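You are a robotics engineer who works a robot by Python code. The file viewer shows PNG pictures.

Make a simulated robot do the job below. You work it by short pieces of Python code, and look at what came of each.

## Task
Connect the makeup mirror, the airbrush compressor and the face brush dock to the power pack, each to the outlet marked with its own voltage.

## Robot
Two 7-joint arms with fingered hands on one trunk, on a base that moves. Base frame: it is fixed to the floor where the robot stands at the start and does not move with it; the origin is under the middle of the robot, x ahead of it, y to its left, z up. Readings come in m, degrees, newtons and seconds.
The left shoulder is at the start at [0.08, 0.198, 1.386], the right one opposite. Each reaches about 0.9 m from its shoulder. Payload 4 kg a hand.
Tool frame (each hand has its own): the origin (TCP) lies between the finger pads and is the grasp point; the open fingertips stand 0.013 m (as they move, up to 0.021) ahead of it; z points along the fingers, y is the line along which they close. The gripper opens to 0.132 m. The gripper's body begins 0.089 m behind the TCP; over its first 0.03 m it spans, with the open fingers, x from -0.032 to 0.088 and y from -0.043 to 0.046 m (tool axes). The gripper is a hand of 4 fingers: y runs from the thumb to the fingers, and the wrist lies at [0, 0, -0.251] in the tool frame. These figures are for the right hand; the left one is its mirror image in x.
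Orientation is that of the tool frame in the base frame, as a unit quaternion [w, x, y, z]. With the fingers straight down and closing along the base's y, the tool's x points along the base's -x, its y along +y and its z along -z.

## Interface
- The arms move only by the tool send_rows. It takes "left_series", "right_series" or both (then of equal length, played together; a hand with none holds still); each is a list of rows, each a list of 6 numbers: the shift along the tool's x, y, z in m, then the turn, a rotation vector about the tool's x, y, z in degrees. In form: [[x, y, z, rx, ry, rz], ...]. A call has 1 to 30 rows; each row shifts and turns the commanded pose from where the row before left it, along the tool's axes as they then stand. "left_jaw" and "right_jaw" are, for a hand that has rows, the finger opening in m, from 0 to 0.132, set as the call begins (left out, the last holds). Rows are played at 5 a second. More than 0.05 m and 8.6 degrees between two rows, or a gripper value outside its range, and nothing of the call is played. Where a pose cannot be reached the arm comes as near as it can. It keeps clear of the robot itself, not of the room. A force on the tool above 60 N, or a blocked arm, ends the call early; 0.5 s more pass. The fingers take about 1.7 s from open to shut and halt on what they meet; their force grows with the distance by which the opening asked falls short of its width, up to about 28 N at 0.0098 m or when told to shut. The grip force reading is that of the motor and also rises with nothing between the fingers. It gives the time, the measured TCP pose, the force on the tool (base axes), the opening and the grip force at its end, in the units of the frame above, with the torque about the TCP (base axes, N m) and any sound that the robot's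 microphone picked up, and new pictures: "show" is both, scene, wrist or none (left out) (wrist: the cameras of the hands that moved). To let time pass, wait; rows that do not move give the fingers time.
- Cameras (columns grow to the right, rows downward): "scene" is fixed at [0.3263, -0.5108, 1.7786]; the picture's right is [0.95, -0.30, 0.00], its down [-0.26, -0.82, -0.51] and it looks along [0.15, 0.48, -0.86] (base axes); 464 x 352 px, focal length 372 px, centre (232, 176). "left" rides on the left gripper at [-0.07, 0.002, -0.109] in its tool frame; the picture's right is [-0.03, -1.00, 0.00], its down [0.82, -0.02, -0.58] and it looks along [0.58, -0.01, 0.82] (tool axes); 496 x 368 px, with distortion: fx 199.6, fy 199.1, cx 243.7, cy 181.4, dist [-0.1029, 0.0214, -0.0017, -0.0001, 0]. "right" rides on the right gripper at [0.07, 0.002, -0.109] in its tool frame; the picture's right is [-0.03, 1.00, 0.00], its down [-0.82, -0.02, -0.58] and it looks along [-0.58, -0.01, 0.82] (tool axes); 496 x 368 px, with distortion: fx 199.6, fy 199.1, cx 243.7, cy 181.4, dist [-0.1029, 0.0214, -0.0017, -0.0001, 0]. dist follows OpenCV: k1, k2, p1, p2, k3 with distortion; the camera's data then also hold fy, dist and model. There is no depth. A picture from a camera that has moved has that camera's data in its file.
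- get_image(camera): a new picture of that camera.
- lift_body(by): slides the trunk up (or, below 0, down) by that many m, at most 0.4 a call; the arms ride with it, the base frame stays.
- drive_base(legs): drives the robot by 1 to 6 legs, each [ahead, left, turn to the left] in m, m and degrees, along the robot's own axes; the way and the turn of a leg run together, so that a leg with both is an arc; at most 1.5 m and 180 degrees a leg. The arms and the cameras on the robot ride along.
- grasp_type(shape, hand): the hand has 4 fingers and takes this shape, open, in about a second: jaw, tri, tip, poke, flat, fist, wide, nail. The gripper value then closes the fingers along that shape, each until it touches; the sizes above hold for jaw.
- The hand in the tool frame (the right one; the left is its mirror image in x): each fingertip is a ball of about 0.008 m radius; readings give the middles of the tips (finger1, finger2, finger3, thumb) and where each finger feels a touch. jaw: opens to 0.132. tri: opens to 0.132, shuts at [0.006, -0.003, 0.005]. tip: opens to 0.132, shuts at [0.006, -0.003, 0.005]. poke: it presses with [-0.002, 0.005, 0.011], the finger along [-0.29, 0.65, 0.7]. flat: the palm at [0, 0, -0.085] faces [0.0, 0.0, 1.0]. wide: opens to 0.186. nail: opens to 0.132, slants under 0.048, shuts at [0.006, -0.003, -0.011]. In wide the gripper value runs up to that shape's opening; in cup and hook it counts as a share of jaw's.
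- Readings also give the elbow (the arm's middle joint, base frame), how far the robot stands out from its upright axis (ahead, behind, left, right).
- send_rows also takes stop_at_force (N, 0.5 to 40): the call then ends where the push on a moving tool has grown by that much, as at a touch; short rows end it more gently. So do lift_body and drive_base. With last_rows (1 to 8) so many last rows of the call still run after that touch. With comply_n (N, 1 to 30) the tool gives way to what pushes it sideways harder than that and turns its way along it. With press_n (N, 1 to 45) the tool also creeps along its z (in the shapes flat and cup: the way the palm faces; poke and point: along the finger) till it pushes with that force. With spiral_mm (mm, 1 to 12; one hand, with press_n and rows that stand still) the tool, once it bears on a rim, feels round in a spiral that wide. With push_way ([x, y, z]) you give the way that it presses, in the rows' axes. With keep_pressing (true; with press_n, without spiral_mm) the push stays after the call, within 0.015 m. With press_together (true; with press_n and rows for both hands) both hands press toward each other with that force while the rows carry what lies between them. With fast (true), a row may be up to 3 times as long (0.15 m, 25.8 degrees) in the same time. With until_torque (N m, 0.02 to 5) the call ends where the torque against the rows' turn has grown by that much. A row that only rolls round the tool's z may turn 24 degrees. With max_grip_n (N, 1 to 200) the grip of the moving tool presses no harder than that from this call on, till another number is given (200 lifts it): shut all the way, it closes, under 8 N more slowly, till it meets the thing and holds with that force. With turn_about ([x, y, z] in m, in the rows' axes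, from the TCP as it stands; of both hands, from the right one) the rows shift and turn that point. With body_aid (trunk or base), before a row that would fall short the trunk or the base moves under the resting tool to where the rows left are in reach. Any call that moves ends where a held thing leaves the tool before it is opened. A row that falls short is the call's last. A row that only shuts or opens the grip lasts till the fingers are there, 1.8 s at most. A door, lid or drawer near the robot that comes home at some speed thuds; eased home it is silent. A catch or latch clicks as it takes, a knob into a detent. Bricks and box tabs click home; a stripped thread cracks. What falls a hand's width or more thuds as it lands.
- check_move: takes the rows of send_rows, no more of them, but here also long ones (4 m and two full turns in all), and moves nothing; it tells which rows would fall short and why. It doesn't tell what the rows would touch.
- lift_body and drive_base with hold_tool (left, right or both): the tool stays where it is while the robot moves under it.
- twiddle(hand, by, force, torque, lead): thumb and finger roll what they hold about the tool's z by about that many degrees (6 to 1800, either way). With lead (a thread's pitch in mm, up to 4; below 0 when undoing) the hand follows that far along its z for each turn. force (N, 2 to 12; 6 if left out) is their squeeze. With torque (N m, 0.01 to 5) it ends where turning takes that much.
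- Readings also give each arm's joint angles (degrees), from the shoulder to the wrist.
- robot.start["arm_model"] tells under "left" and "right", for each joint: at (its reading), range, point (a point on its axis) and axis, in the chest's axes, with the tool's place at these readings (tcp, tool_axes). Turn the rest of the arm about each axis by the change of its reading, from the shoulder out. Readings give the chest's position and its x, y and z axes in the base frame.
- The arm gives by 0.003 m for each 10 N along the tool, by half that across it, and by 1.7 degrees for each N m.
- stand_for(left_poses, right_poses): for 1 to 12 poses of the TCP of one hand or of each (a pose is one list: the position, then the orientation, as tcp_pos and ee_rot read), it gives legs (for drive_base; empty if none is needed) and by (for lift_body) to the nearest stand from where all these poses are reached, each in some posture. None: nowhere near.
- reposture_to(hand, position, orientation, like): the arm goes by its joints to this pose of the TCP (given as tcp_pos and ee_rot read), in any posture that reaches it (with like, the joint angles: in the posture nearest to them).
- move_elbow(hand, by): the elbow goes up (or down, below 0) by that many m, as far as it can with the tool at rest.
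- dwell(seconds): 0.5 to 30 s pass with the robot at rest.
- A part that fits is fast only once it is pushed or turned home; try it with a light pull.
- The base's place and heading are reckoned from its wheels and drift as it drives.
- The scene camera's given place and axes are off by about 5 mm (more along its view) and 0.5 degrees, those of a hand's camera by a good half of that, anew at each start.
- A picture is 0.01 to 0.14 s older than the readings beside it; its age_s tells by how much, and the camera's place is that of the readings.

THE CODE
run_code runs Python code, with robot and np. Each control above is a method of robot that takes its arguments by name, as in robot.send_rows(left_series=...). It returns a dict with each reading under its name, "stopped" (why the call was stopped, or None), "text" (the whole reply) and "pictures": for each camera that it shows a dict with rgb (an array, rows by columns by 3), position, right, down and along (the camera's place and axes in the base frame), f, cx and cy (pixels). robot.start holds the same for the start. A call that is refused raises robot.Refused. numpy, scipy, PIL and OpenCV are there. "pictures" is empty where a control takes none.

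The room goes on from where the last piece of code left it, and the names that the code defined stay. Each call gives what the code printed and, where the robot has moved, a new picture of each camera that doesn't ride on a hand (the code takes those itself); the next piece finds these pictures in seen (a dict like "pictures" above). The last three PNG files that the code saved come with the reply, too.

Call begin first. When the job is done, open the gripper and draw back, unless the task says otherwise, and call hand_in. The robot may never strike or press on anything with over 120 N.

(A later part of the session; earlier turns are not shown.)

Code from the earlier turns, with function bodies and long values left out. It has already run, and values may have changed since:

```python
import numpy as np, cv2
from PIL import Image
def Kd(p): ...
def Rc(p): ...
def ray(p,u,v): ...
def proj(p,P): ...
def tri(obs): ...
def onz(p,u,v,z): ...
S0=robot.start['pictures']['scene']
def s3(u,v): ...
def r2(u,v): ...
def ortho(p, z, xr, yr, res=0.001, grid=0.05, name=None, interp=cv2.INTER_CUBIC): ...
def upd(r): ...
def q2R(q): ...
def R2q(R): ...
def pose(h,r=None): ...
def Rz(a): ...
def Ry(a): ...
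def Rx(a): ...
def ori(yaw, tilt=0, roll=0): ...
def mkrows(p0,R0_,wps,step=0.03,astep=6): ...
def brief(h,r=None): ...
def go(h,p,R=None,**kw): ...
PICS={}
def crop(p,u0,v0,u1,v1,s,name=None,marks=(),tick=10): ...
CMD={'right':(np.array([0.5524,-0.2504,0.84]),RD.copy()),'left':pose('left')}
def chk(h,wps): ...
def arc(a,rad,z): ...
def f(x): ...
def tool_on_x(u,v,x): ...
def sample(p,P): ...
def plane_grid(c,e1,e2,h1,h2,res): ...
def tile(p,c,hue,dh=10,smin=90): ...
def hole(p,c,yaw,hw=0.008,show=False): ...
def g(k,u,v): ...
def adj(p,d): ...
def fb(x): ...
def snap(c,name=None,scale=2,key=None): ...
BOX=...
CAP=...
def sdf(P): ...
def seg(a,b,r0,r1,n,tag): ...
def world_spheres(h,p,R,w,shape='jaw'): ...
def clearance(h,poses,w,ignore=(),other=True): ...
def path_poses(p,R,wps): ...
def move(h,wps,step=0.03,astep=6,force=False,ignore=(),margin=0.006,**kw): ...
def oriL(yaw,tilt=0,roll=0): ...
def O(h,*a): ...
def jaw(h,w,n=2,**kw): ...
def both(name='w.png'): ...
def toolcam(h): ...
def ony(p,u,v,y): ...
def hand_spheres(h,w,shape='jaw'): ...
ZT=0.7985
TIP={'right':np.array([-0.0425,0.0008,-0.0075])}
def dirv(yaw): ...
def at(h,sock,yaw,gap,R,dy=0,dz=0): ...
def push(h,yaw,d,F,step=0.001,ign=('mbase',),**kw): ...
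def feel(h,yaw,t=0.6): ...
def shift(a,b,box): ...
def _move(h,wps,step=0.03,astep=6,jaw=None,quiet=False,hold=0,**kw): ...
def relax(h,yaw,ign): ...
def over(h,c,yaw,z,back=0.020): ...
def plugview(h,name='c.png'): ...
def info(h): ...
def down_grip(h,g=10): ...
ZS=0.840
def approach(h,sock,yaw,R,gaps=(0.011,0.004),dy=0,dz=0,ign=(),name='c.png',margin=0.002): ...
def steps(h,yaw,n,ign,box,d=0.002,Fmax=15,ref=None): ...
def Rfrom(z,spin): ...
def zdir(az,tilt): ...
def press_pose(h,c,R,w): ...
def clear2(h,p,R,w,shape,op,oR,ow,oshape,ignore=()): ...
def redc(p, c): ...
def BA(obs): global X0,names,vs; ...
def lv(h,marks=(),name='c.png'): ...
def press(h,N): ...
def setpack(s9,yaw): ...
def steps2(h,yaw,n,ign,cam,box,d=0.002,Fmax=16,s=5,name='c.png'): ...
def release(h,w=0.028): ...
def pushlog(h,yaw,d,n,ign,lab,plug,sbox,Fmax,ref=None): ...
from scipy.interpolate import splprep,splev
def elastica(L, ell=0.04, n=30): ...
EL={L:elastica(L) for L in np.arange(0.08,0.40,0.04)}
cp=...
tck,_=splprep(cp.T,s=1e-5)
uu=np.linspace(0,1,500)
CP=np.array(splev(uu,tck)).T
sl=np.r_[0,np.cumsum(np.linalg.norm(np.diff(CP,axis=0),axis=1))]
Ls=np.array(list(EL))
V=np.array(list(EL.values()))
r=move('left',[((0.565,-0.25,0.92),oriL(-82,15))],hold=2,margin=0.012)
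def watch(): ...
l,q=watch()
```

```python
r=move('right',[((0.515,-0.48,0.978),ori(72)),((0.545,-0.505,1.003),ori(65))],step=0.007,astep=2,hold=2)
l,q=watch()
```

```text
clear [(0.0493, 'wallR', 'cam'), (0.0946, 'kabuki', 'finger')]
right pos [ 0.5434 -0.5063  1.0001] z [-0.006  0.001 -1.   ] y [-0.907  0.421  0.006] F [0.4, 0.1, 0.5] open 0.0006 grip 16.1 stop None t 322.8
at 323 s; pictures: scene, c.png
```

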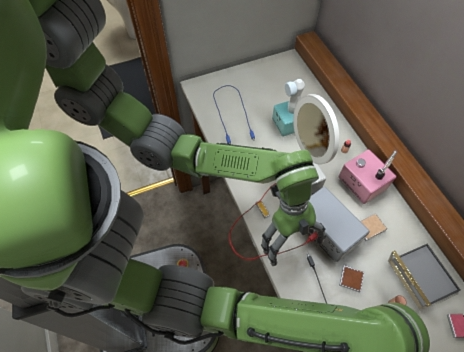

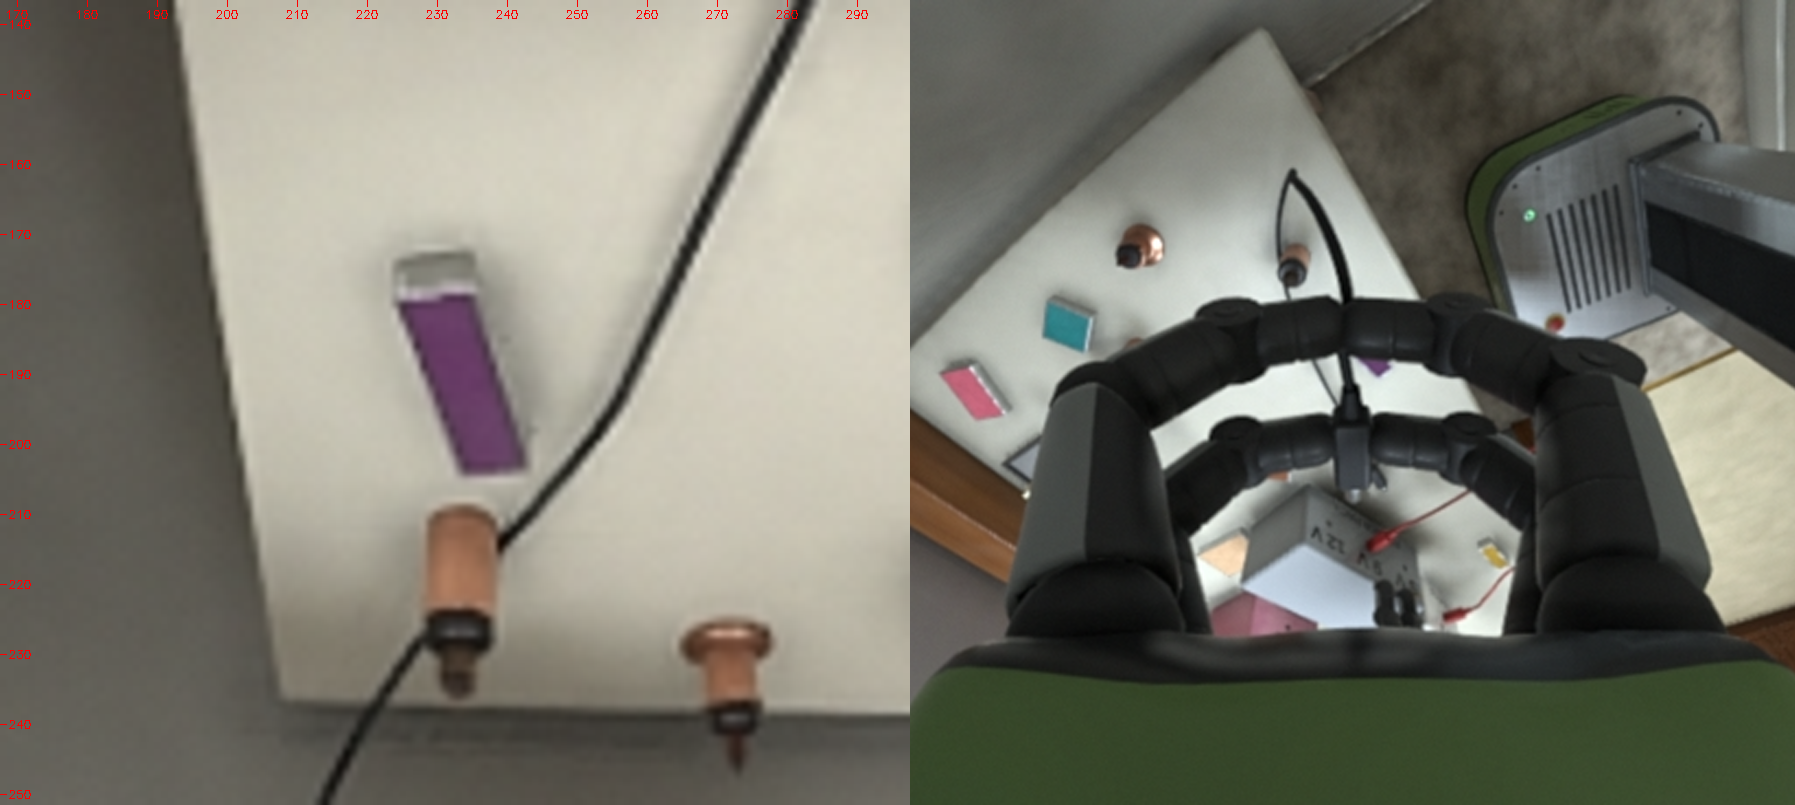

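```python
r=move('right',[((0.59,-0.515,1.003),ori(65)),((0.635,-0.51,1.012),ori(68))],step=0.007,astep=2,hold=2)
l,q=watch()
```

```text
clear [(0.035, 'wallR', 'cam'), (0.129, 'kabuki', 'finger')]
right pos [ 0.6339 -0.511   1.0095] z [-0.006  0.001 -1.   ] y [-0.928  0.373  0.006] F [0.5, -0.3, -0.6] open 0.0006 grip 16.1 stop None t 326.1
at 326 s; pictures: scene, c.png
```

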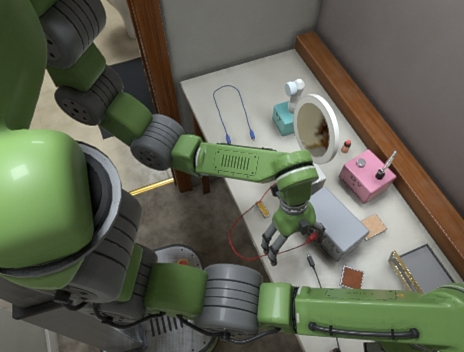

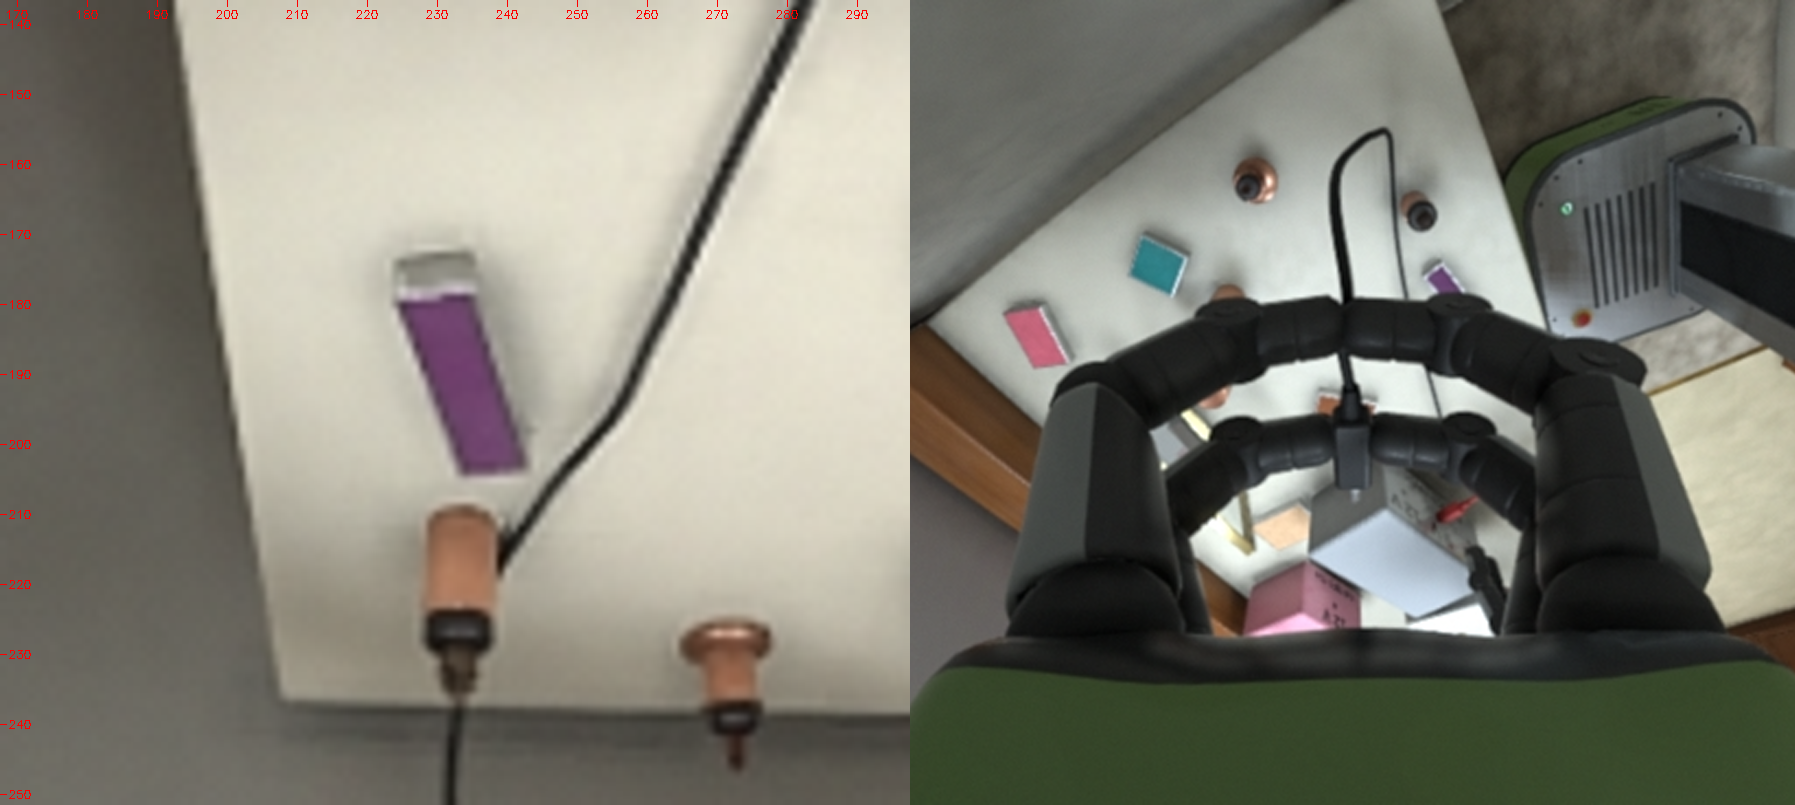

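```python
r=move('right',[((0.665,-0.485,1.035),ori(65)),((0.678,-0.44,1.06),ori(60))],step=0.007,astep=2,hold=2,margin=0.015)
l,q=watch();print(r['right_joint angles'])
```

```text
clear [(0.0398, 'wallR', 'cam'), (0.1274, 'otherarm', 'finger')]
right pos [ 0.6761 -0.441   1.058 ] z [-0.006 -0.001 -1.   ] y [-0.868  0.496  0.005] F [0.5, 0.5, 0.4] open 0.0006 grip 15.9 stop None t 329.6
[14.4, 4.7, 73.0, 35.5, 118.3, 149.7, -46.5]
at 330 s; pictures: scene, c.png
```

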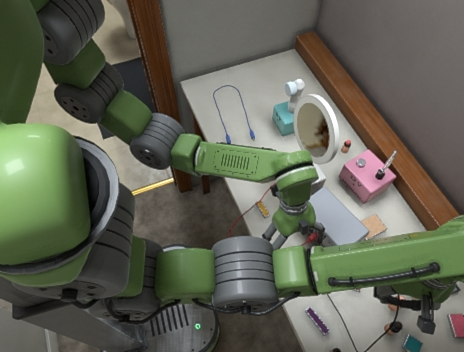

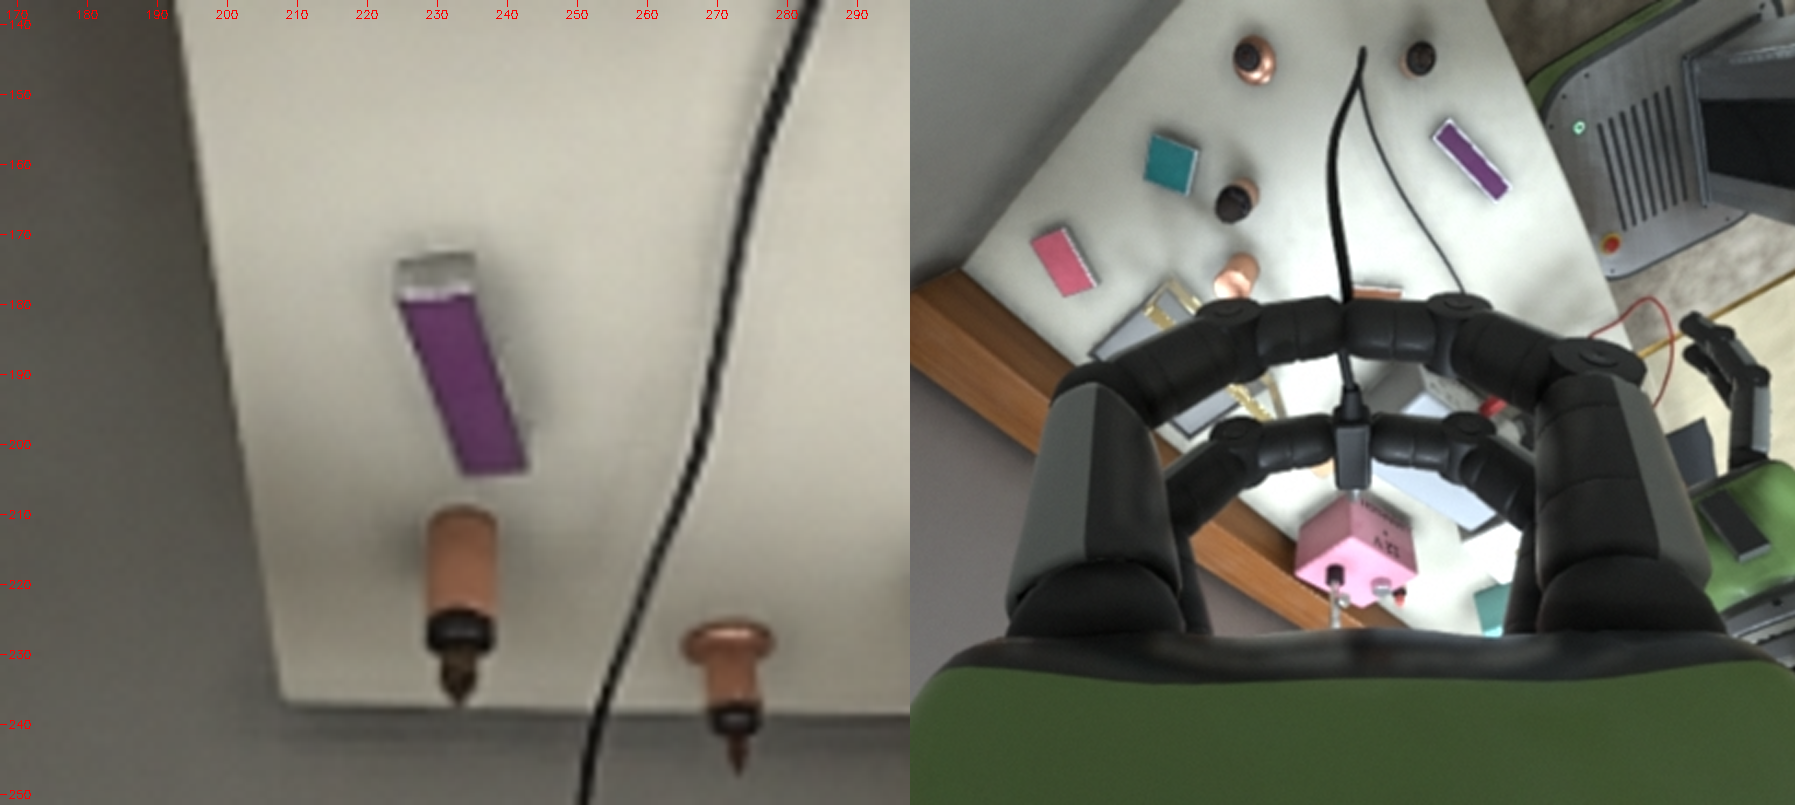

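```python
r=move('left',[((0.55,-0.08,0.95),oriL(-50,5)),((0.52,0.12,0.97),oriL(0,0))],jaw=0.05)
r=move('right',[((0.70,-0.39,1.07),ori(55))],step=0.008,astep=2)
r=upd(robot.drive_base(legs=[[0.08,0,0]],hold_tool='right'));print(r['robot x, y, heading'],r['stopped'],r['chest position'])
CMD['left']=(pose('left')[0],oriL(0));CMD['right']=(pose('right')[0],ori(55));brief('left');brief('right')
q,l=both()
```

```text
clear [(0.0557, 'pack', 'finger'), (0.0594, 'ring', 'finger')]
left pos [0.519  0.1196 0.9691] z [ 0.006 -0.004 -1.   ] y [ 0.004 -1.     0.004] F [0.0, 0.5, 0.8] open 0.0506 grip 0.1 stop None t 333.0
  clear [(0.1149, 'wallR', 'cam'), (0.1877, 'palette', 'finger')]
right pos [ 0.6979 -0.3924  1.0673] z [-0.009 -0.    -1.   ] y [-0.821  0.571  0.007] F [0.1, 1.0, 0.0] open 0.0004 grip 15.7 stop None t 335.6
[0.2118, -0.1201, -0.3] None [0.2128, -0.1205, 1.396]
left pos [0.5997 0.1192 0.9714] z [ 0.006  0.    -1.   ] y [ 0. -1.  0.] F [-0.1, 0.1, 0.0] open 0.0506 grip 0.1 stop None t 337.9
right pos [ 0.6982 -0.3921  1.0691] z [-0.009 -0.    -1.   ] y [-0.821  0.571  0.007] F [-0.3, 0.3, 0.0] open 0.0004 grip 16.1 stop None t 337.9
at 338 s; pictures: scene, w.png
```

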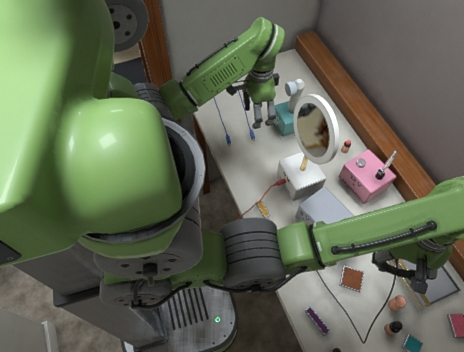

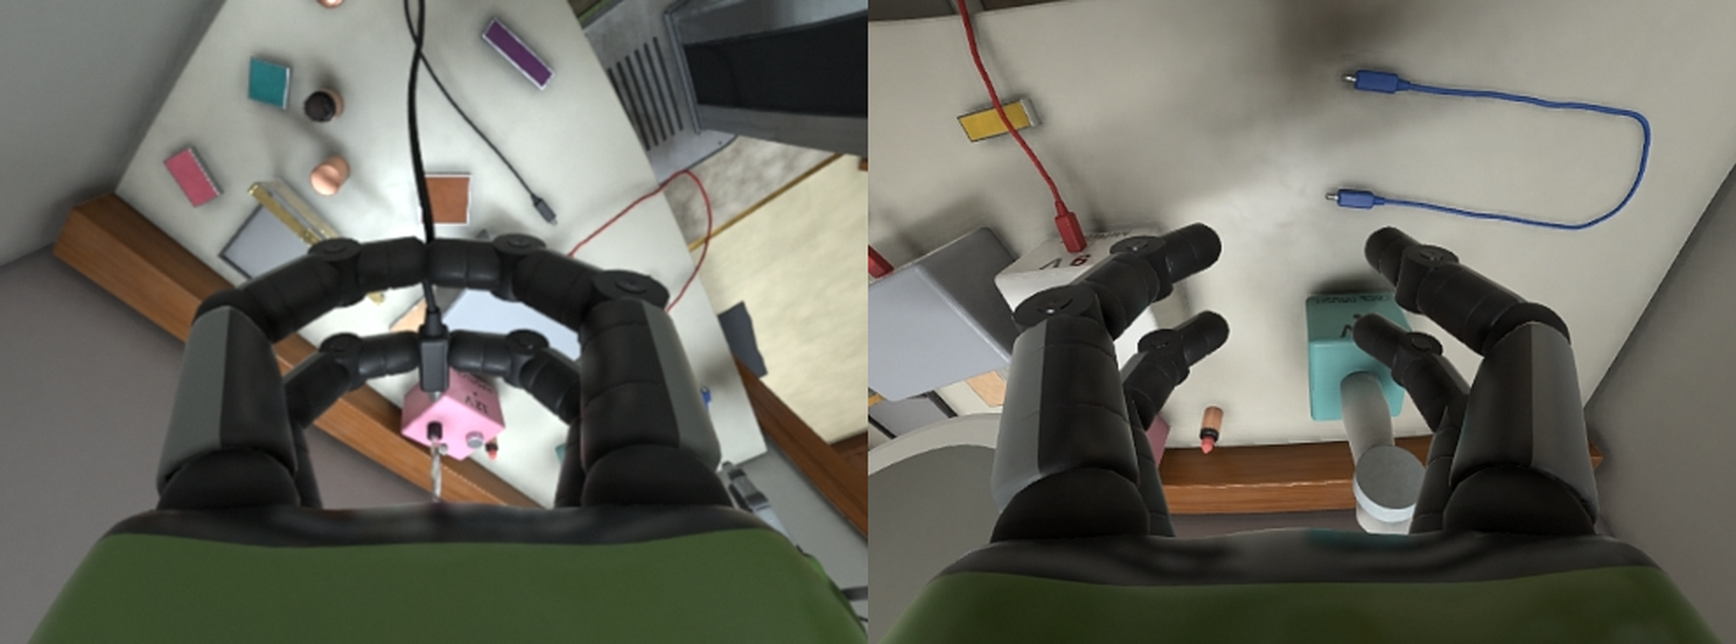

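```python
r=move('right',[((0.76,-0.345,1.05),ori(58)),((0.80,-0.27,0.995),ori(60,0,5))],step=0.008,astep=2,hold=2,margin=0.012)
q=snap('right','w.png');print(r['right_joint angles'],r['chest position'])
```

```text
clear [(0.1012, 'palette', 'finger'), (0.1035, 'ring', 'finger')]
right pos [ 0.7994 -0.2674  0.9943] z [-0.08   0.042 -0.996] y [-0.865  0.493  0.09 ] F [-0.4, -0.5, 0.6] open 0.0004 grip 16.0 stop None t 343.4
[-4.5, 18.7, 49.5, 35.5, 130.1, 138.4, -18.0] [0.2153, -0.1194, 1.3955]
at 343 s; pictures: scene, w.png
```

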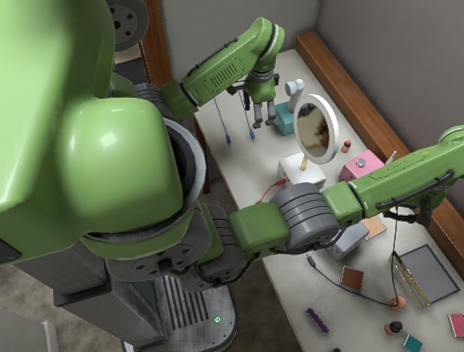

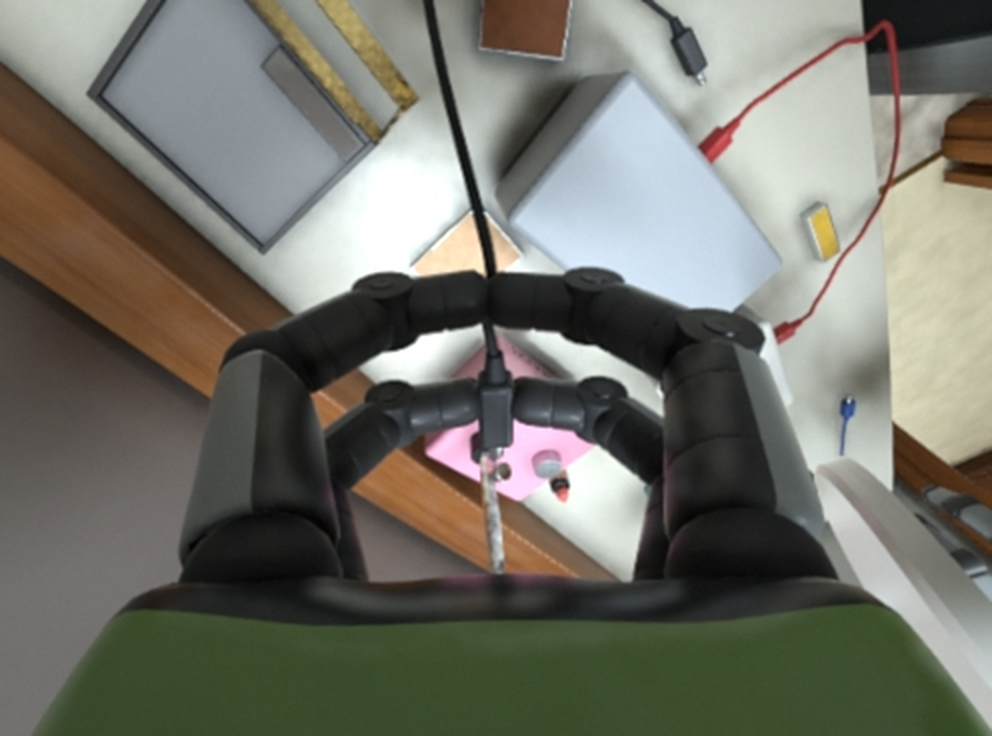

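```python
s=snap('scene');Image.fromarray(np.hstack([crop(s,290,200,430,345,6),crop(S0,290,200,430,345,6)])).save('c.png')
```

```text
at 343 s; pictures: c.png
```

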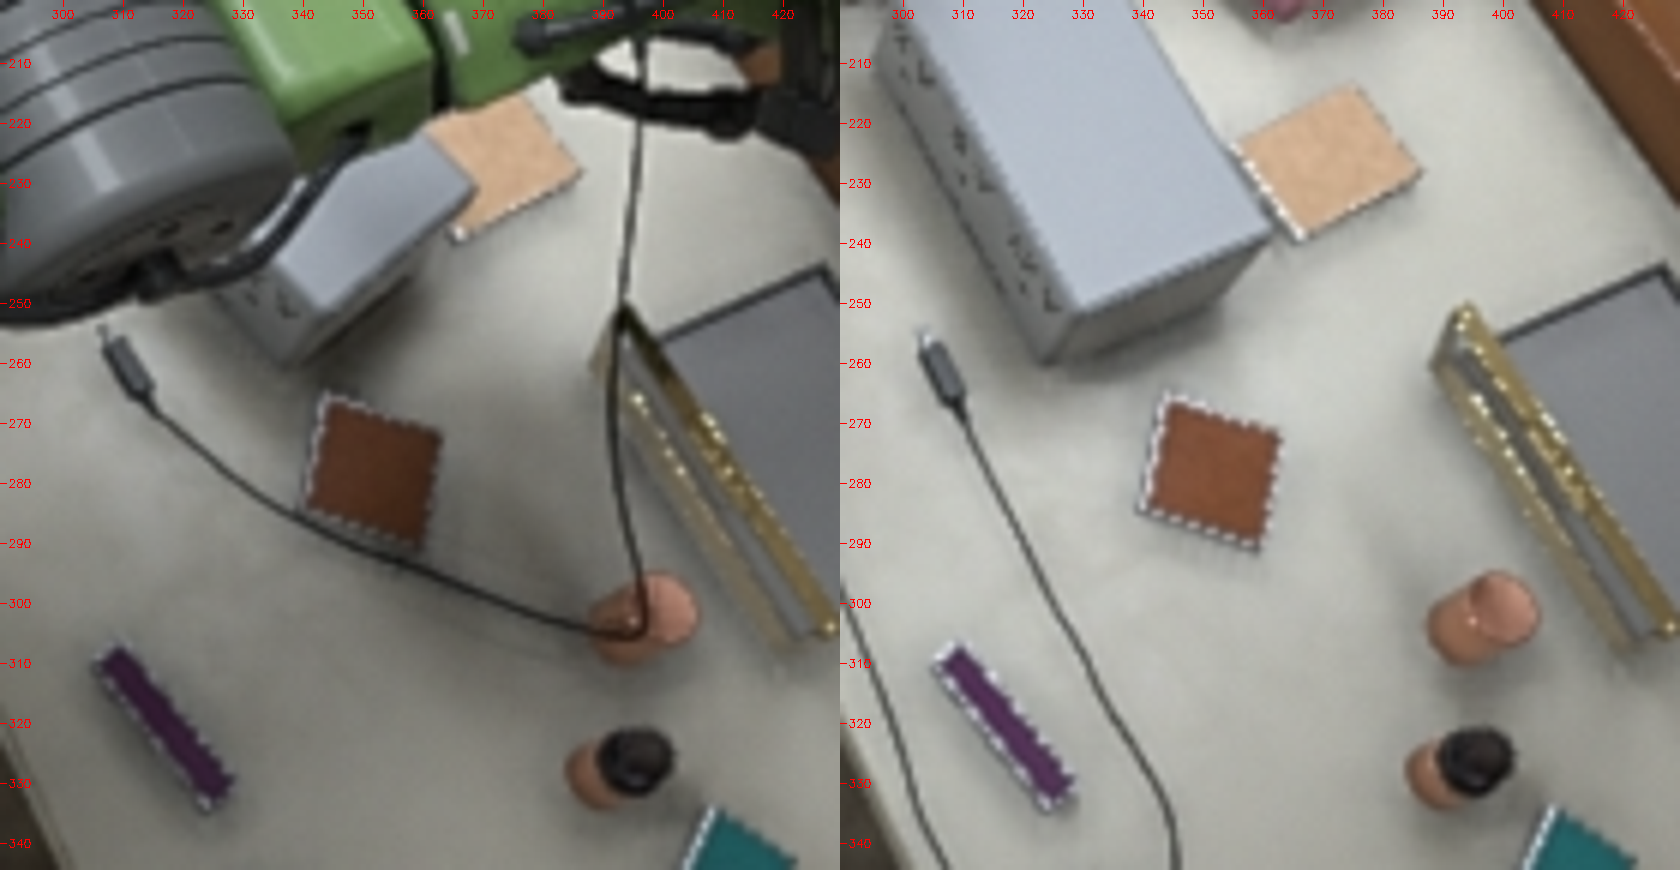

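```python
r=move('right',[((0.775,-0.28,1.08),ori(55,0,0)),((0.765,-0.255,1.125),ori(50,0,0))],step=0.008,astep=2,hold=2,margin=0.012)
q=snap('right');s=snap('scene');print(r['right_joint angles'])
Image.fromarray(np.hstack([crop(s,290,200,430,345,5)[:725],cv2.resize(q['rgb'],None,fx=2,fy=2,interpolation=cv2.INTER_CUBIC)[:725]])).save('c.png')
```

```text
clear [(0.1008, 'ring', 'finger'), (0.1108, 'palette', 'finger')]
right pos [ 0.7651 -0.255   1.125 ] z [-0.006 -0.001 -1.   ] y [-0.767  0.642  0.004] F [1.0, 0.0, -0.6] open 0.0004 grip 15.6 stop None t 347.7
[-7.9, 7.1, 84.6, 24.8, 110.9, 158.5, -21.5]
at 348 s; pictures: scene, c.png
```

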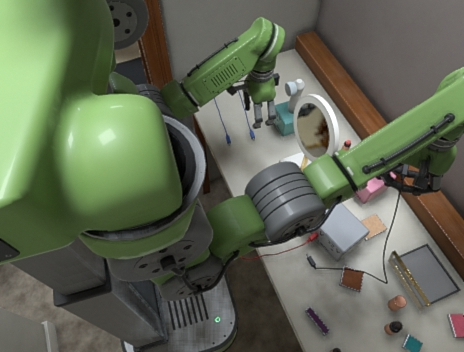

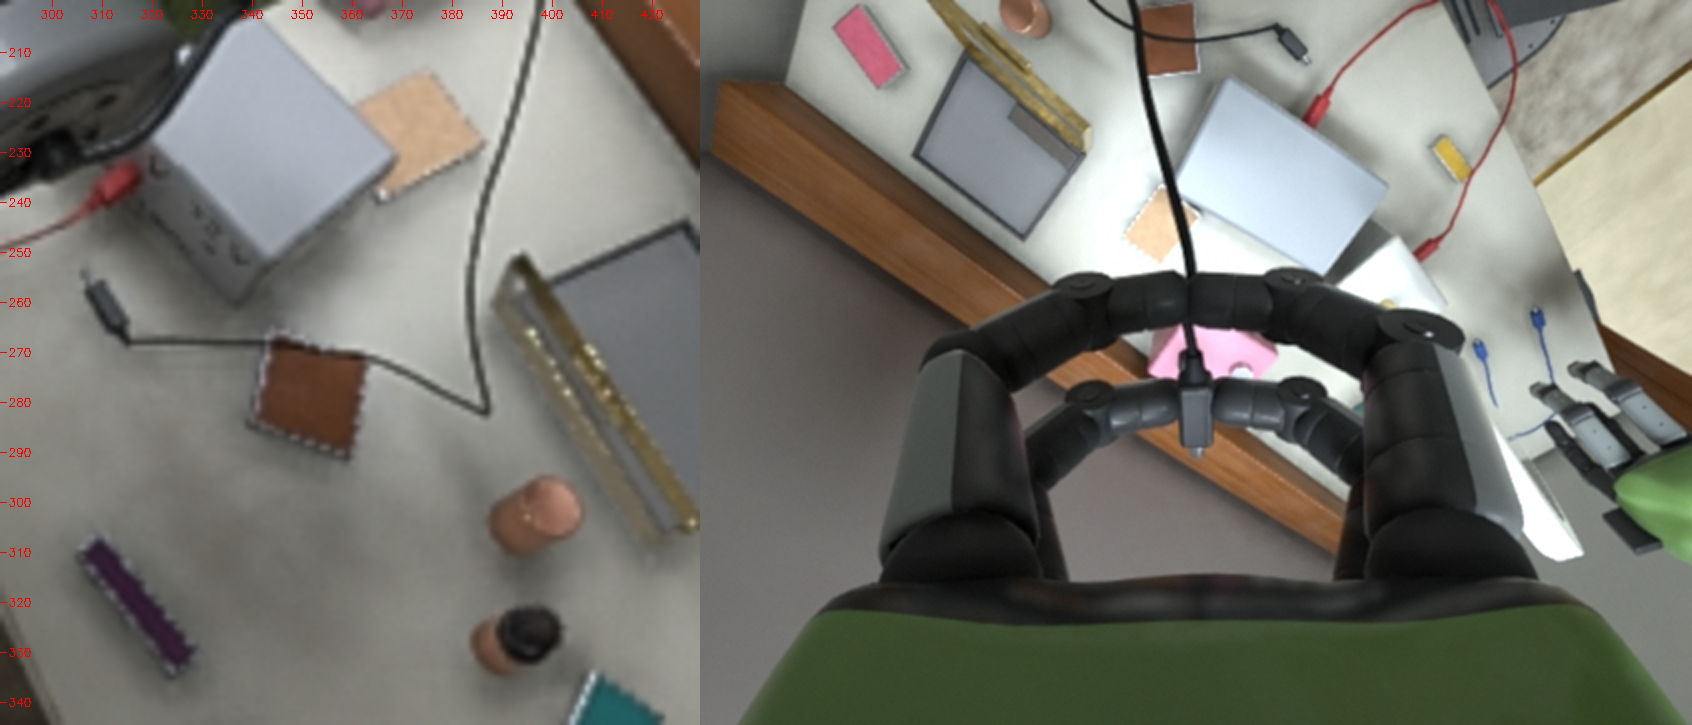

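```python
r=move('right',[((0.785,-0.215,1.03),ori(52,0,6)),((0.79,-0.18,0.95),ori(45,0,14)),((0.775,-0.15,0.915),ori(25,0,20))],step=0.008,astep=2,hold=2,margin=0.012)
q=snap('right',key='c1');s=snap('scene');print(r['right_joint angles'])
Image.fromarray(np.hstack([crop(s,290,200,430,345,5)[:725],cv2.resize(q['rgb'],None,fx=2,fy=2,interpolation=cv2.INTER_CUBIC)[:725]])).save('c.png')
ob=[]
for k,uv in dict(v1=(467/1.5,352/1.5),v9=(619/2,484/2),l3=(1238-992,291)).items():
    P=onz(PICS[k],*uv,ZS);uv2,d,_=hole(PICS[k],P,15,hw=0.009);print(k,onz(PICS[k],*uv2,ZS));ob.append((PICS[k],*uv2))
```

```text
clear [(0.0293, 'ring', 'finger'), (0.0297, 'pack', 'finger')]
right pos [ 0.7719 -0.1474  0.9136] z [-0.152  0.303 -0.941] y [-0.396  0.854  0.339] F [1.0, 0.0, 1.0] open 0.0004 grip 15.9 stop None t 356.6
[-10.5, 22.6, 29.8, 41.1, 156.9, 122.5, 35.0]
v1 [ 0.8203 -0.1108  0.84  ]
v9 [ 0.8194 -0.1096  0.84  ]
l3 [ 0.8271 -0.1072  0.84  ]
at 357 s; pictures: scene, c.png
```

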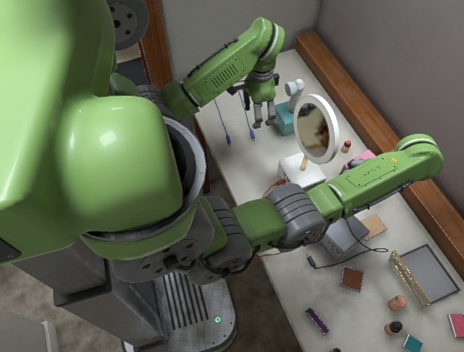

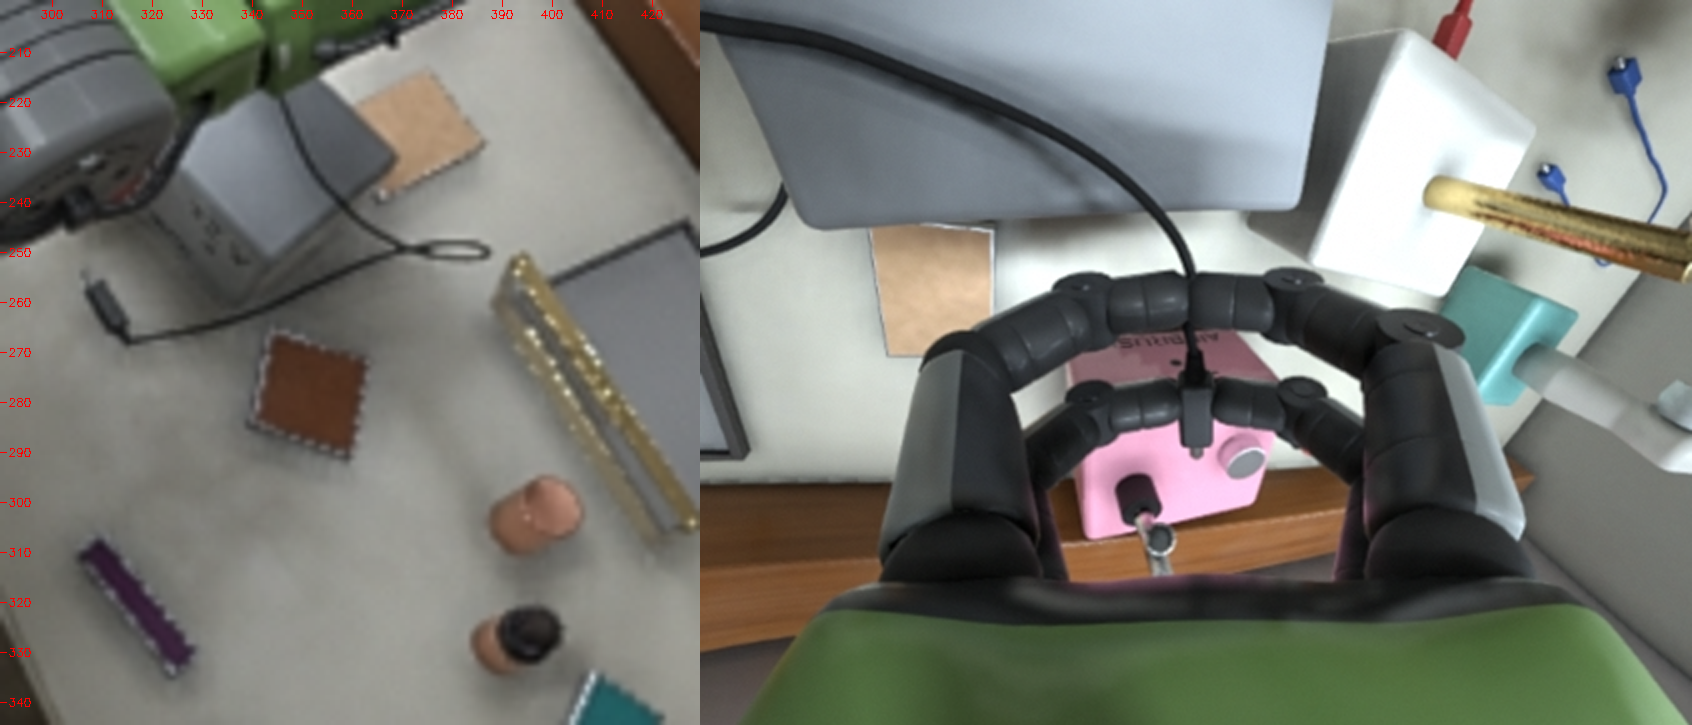

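```python
q=PICS['c1']
uv,d,_=hole(q,onz(q,237.8,181.3,ZS),15,hw=0.006);print(uv,onz(q,*uv,ZS));print(tri(ob[:2]+[(q,*uv)]))
ortho(q,0.879,(0.70,0.98),(-0.30,0.03),0.0003,grid=0.02,name='o.png');
ortho(PICS['v9'],0.879,(0.70,0.98),(-0.30,0.03),0.0003,grid=0.02,name='o2.png');
```

```text
[237.5084 180.929 ] [ 0.8199 -0.1088  0.84  ]
(array([ 0.8196, -0.1099,  0.8404]), [array([ 0.6, -0.1]), array([-0.2,  0.2]), array([-0.7, -0.2])])
at 357 s; pictures: o.png, o2.png
```

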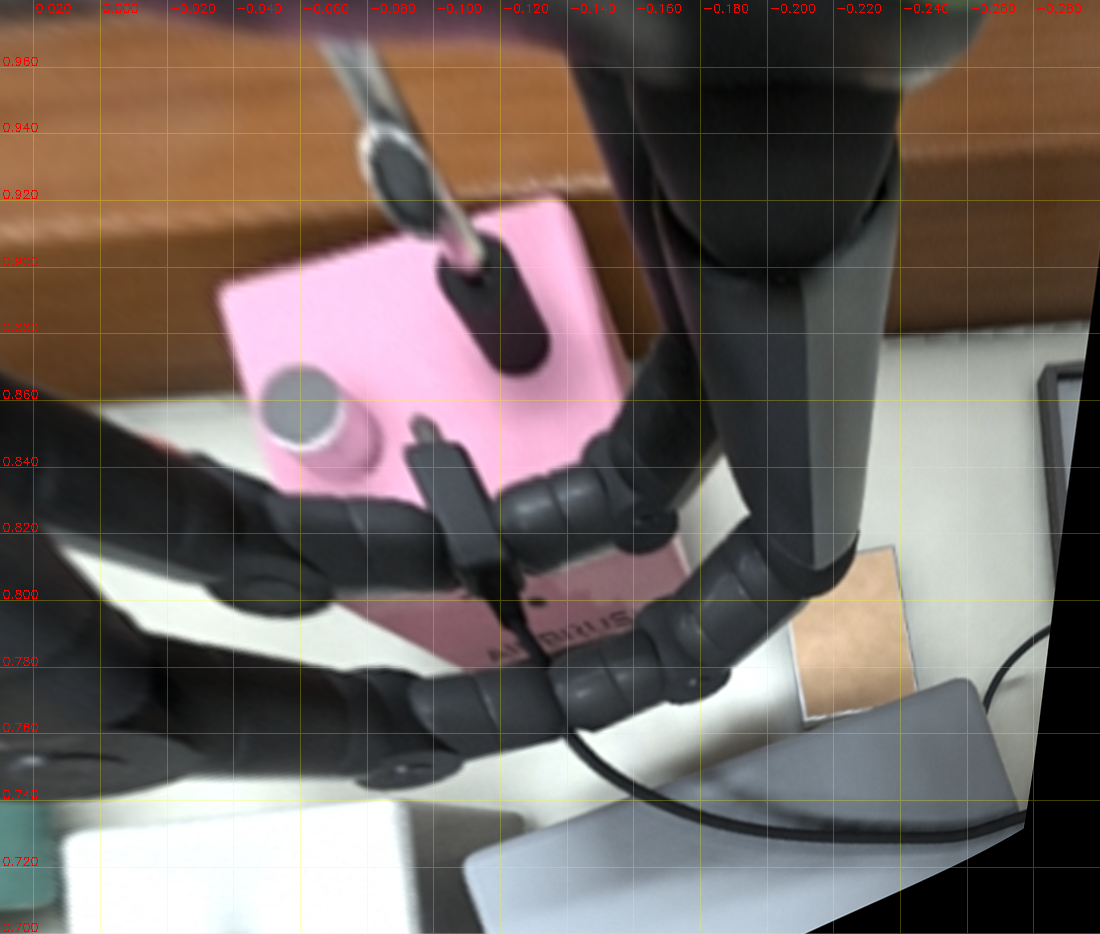

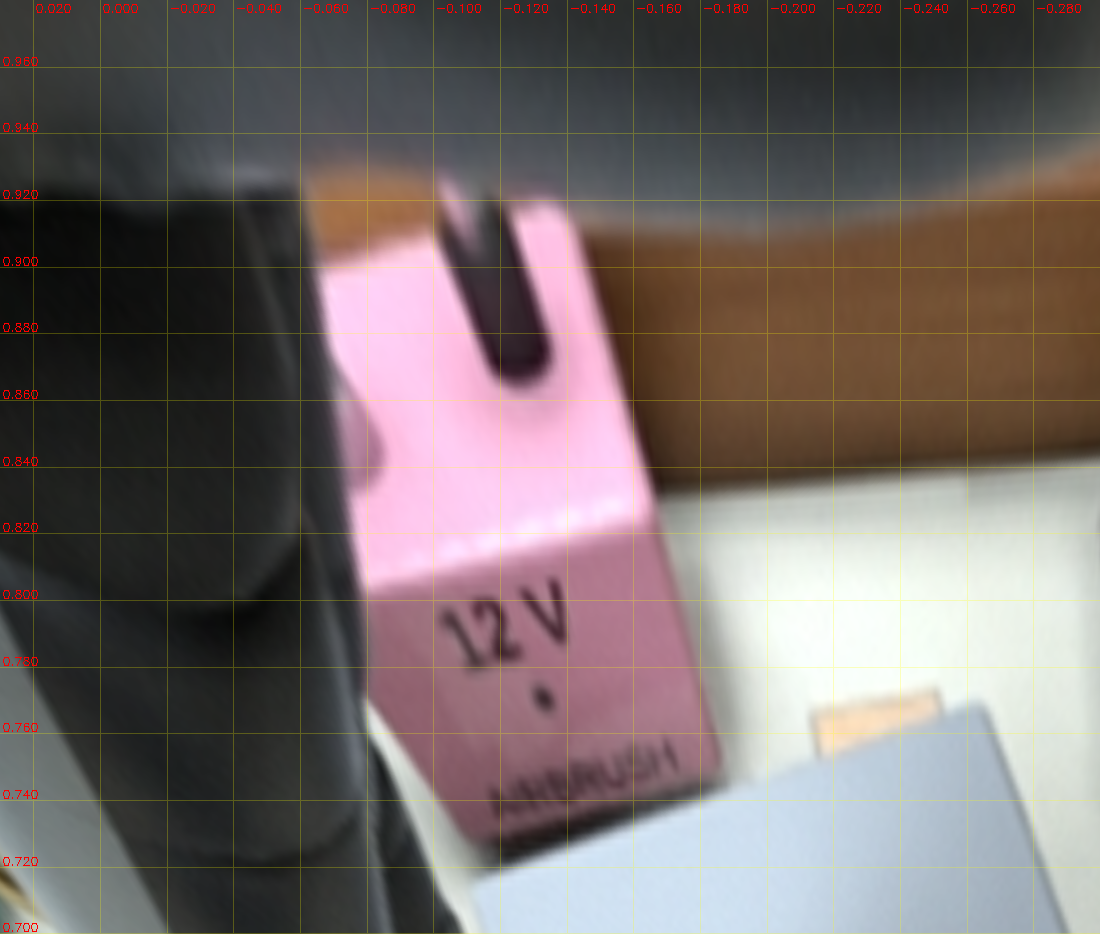

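```python
SC=np.array([0.8198,-0.1092,0.840]);YC=14.7
cc=SC+0.0465*dirv(YC);BOX['comp']=[(cc[0],cc[1],0.839),(0.0465,0.0535,0.0405),YC]
CAP['knob']=[(0.845,-0.075,0.87),(0.845,-0.075,0.885),0.013];CAP['airbrush']=[(0.877,-0.125,0.87),(0.88,-0.122,1.0),0.014]
BOX['pack']=[(0.7038,-0.2015,0.8395),(0.049,0.082,0.041),20]
TIP['right']=np.array([-0.0462,0.0008,-0.007])
RC=ori(YC+1,0,20)
for gap in (0.003,0.005,0.007):print(gap,clearance('right',[(at('right',SC,YC,gap,RC),RC)],0.0)[:5])
p5=at('right',SC,YC,0.005,RC)
r=go('right',p5+[0,0,0.058],RC,step=0.008,astep=2,hold=1,margin=0.004)
r=go('right',p5+[0,0,0.03],step=0.004,stop_at_force=3,margin=0.002)
q=snap('right','w.png')
```

```text
0.003 [(-0.0145, 'mbase', 'finger'), (0.005, 'pack', 'prox'), (0.0162, 'comp', 'prox'), (0.0236, 'table', 'finger'), (0.037, 'airbrush', 'block')]
0.005 [(-0.0153, 'mbase', 'finger'), (0.003, 'pack', 'prox'), (0.0181, 'comp', 'prox'), (0.0236, 'table', 'finger'), (0.039, 'airbrush', 'block')]
0.007 [(-0.0153, 'mbase', 'finger'), (0.001, 'pack', 'prox'), (0.0201, 'comp', 'prox'), (0.0236, 'table', 'finger'), (0.041, 'airbrush', 'block')]
  clear [(0.0087, 'pack', 'finger'), (0.0235, 'comp', 'finger')]
right pos [ 0.7689 -0.1198  0.8887] z [-0.103  0.324 -0.941] y [-0.257  0.905  0.339] F [0.3, 0.2, -0.1] open 0.0004 grip 15.9 stop None t 358.2
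  clear [(0.0046, 'pack', 'finger'), (0.0101, 'mbase', 'finger')]
right pos [ 0.767  -0.1202  0.8611] z [-0.105  0.324 -0.94 ] y [-0.257  0.905  0.34 ] F [0.1, 0.4, -0.4] open 0.0004 grip 15.9 stop None t 360.1
at 360 s; pictures: scene, w.png
```

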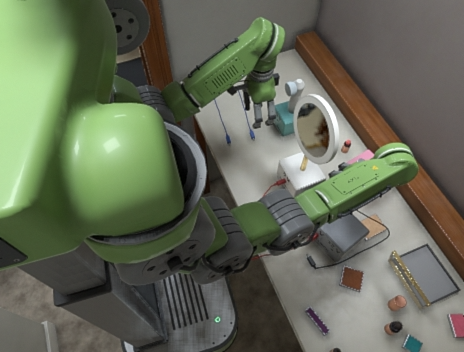

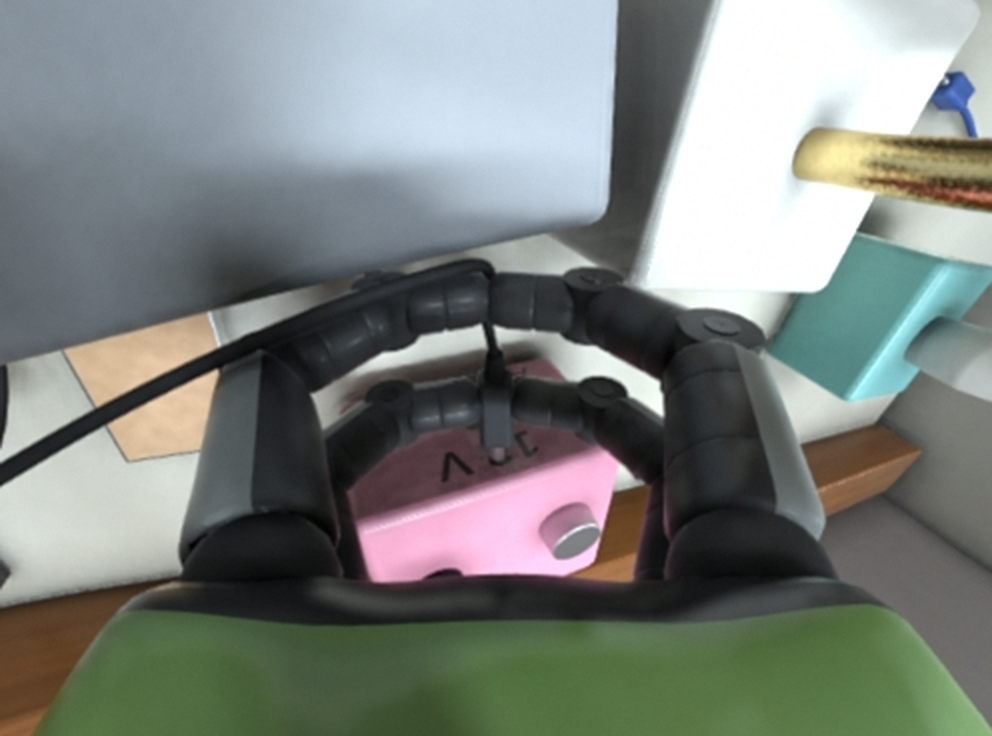

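```python
TC=toolcam('right')
def onx(p,u,v,x):
    o,r=ray(p,u,v);return o+r*(x-o[0])/r[0]
for a,b in [((595,279),(603,390)),((382,285),(388,391))]:
    best=min((np.linalg.norm((onx(TC,a[0]/2,a[1]/2,0.018+t)-onx(TC,b[0]/2,b[1]/2,-0.018+t))[1:]),t) for t in np.arange(0,0.016,0.0005))
    print(best,onx(TC,a[0]/2,a[1]/2,0.018+best[1]))
for t in (0.010,0.012,0.014):print(t,onx(TC,720/2,326/2,0.018+t),onx(TC,766/2,340/2,0.018+t),onx(TC,678/2,322/2,0.018+t))
ortho(q,0.879,(0.66,0.80),(-0.20,0.03),0.0002,grid=0.01,name='o.png');
```

```text
(np.float64(0.006938265391802869), np.float64(0.009000000000000001)) [ 0.027   0.0272 -0.0132]
(np.float64(0.004381064647015561), np.float64(0.0075)) [ 0.0255 -0.029  -0.0102]
0.01 [ 0.028   0.0474 -0.0398] [ 0.028   0.0542 -0.0455] [ 0.028   0.0391 -0.0379]
0.012 [ 0.03    0.0451 -0.0432] [ 0.03    0.0516 -0.0486] [ 0.03    0.0372 -0.0414]
0.014 [ 0.032   0.0428 -0.0466] [ 0.032   0.049  -0.0517] [ 0.032   0.0353 -0.0448]
at 360 s; pictures: o.png
```

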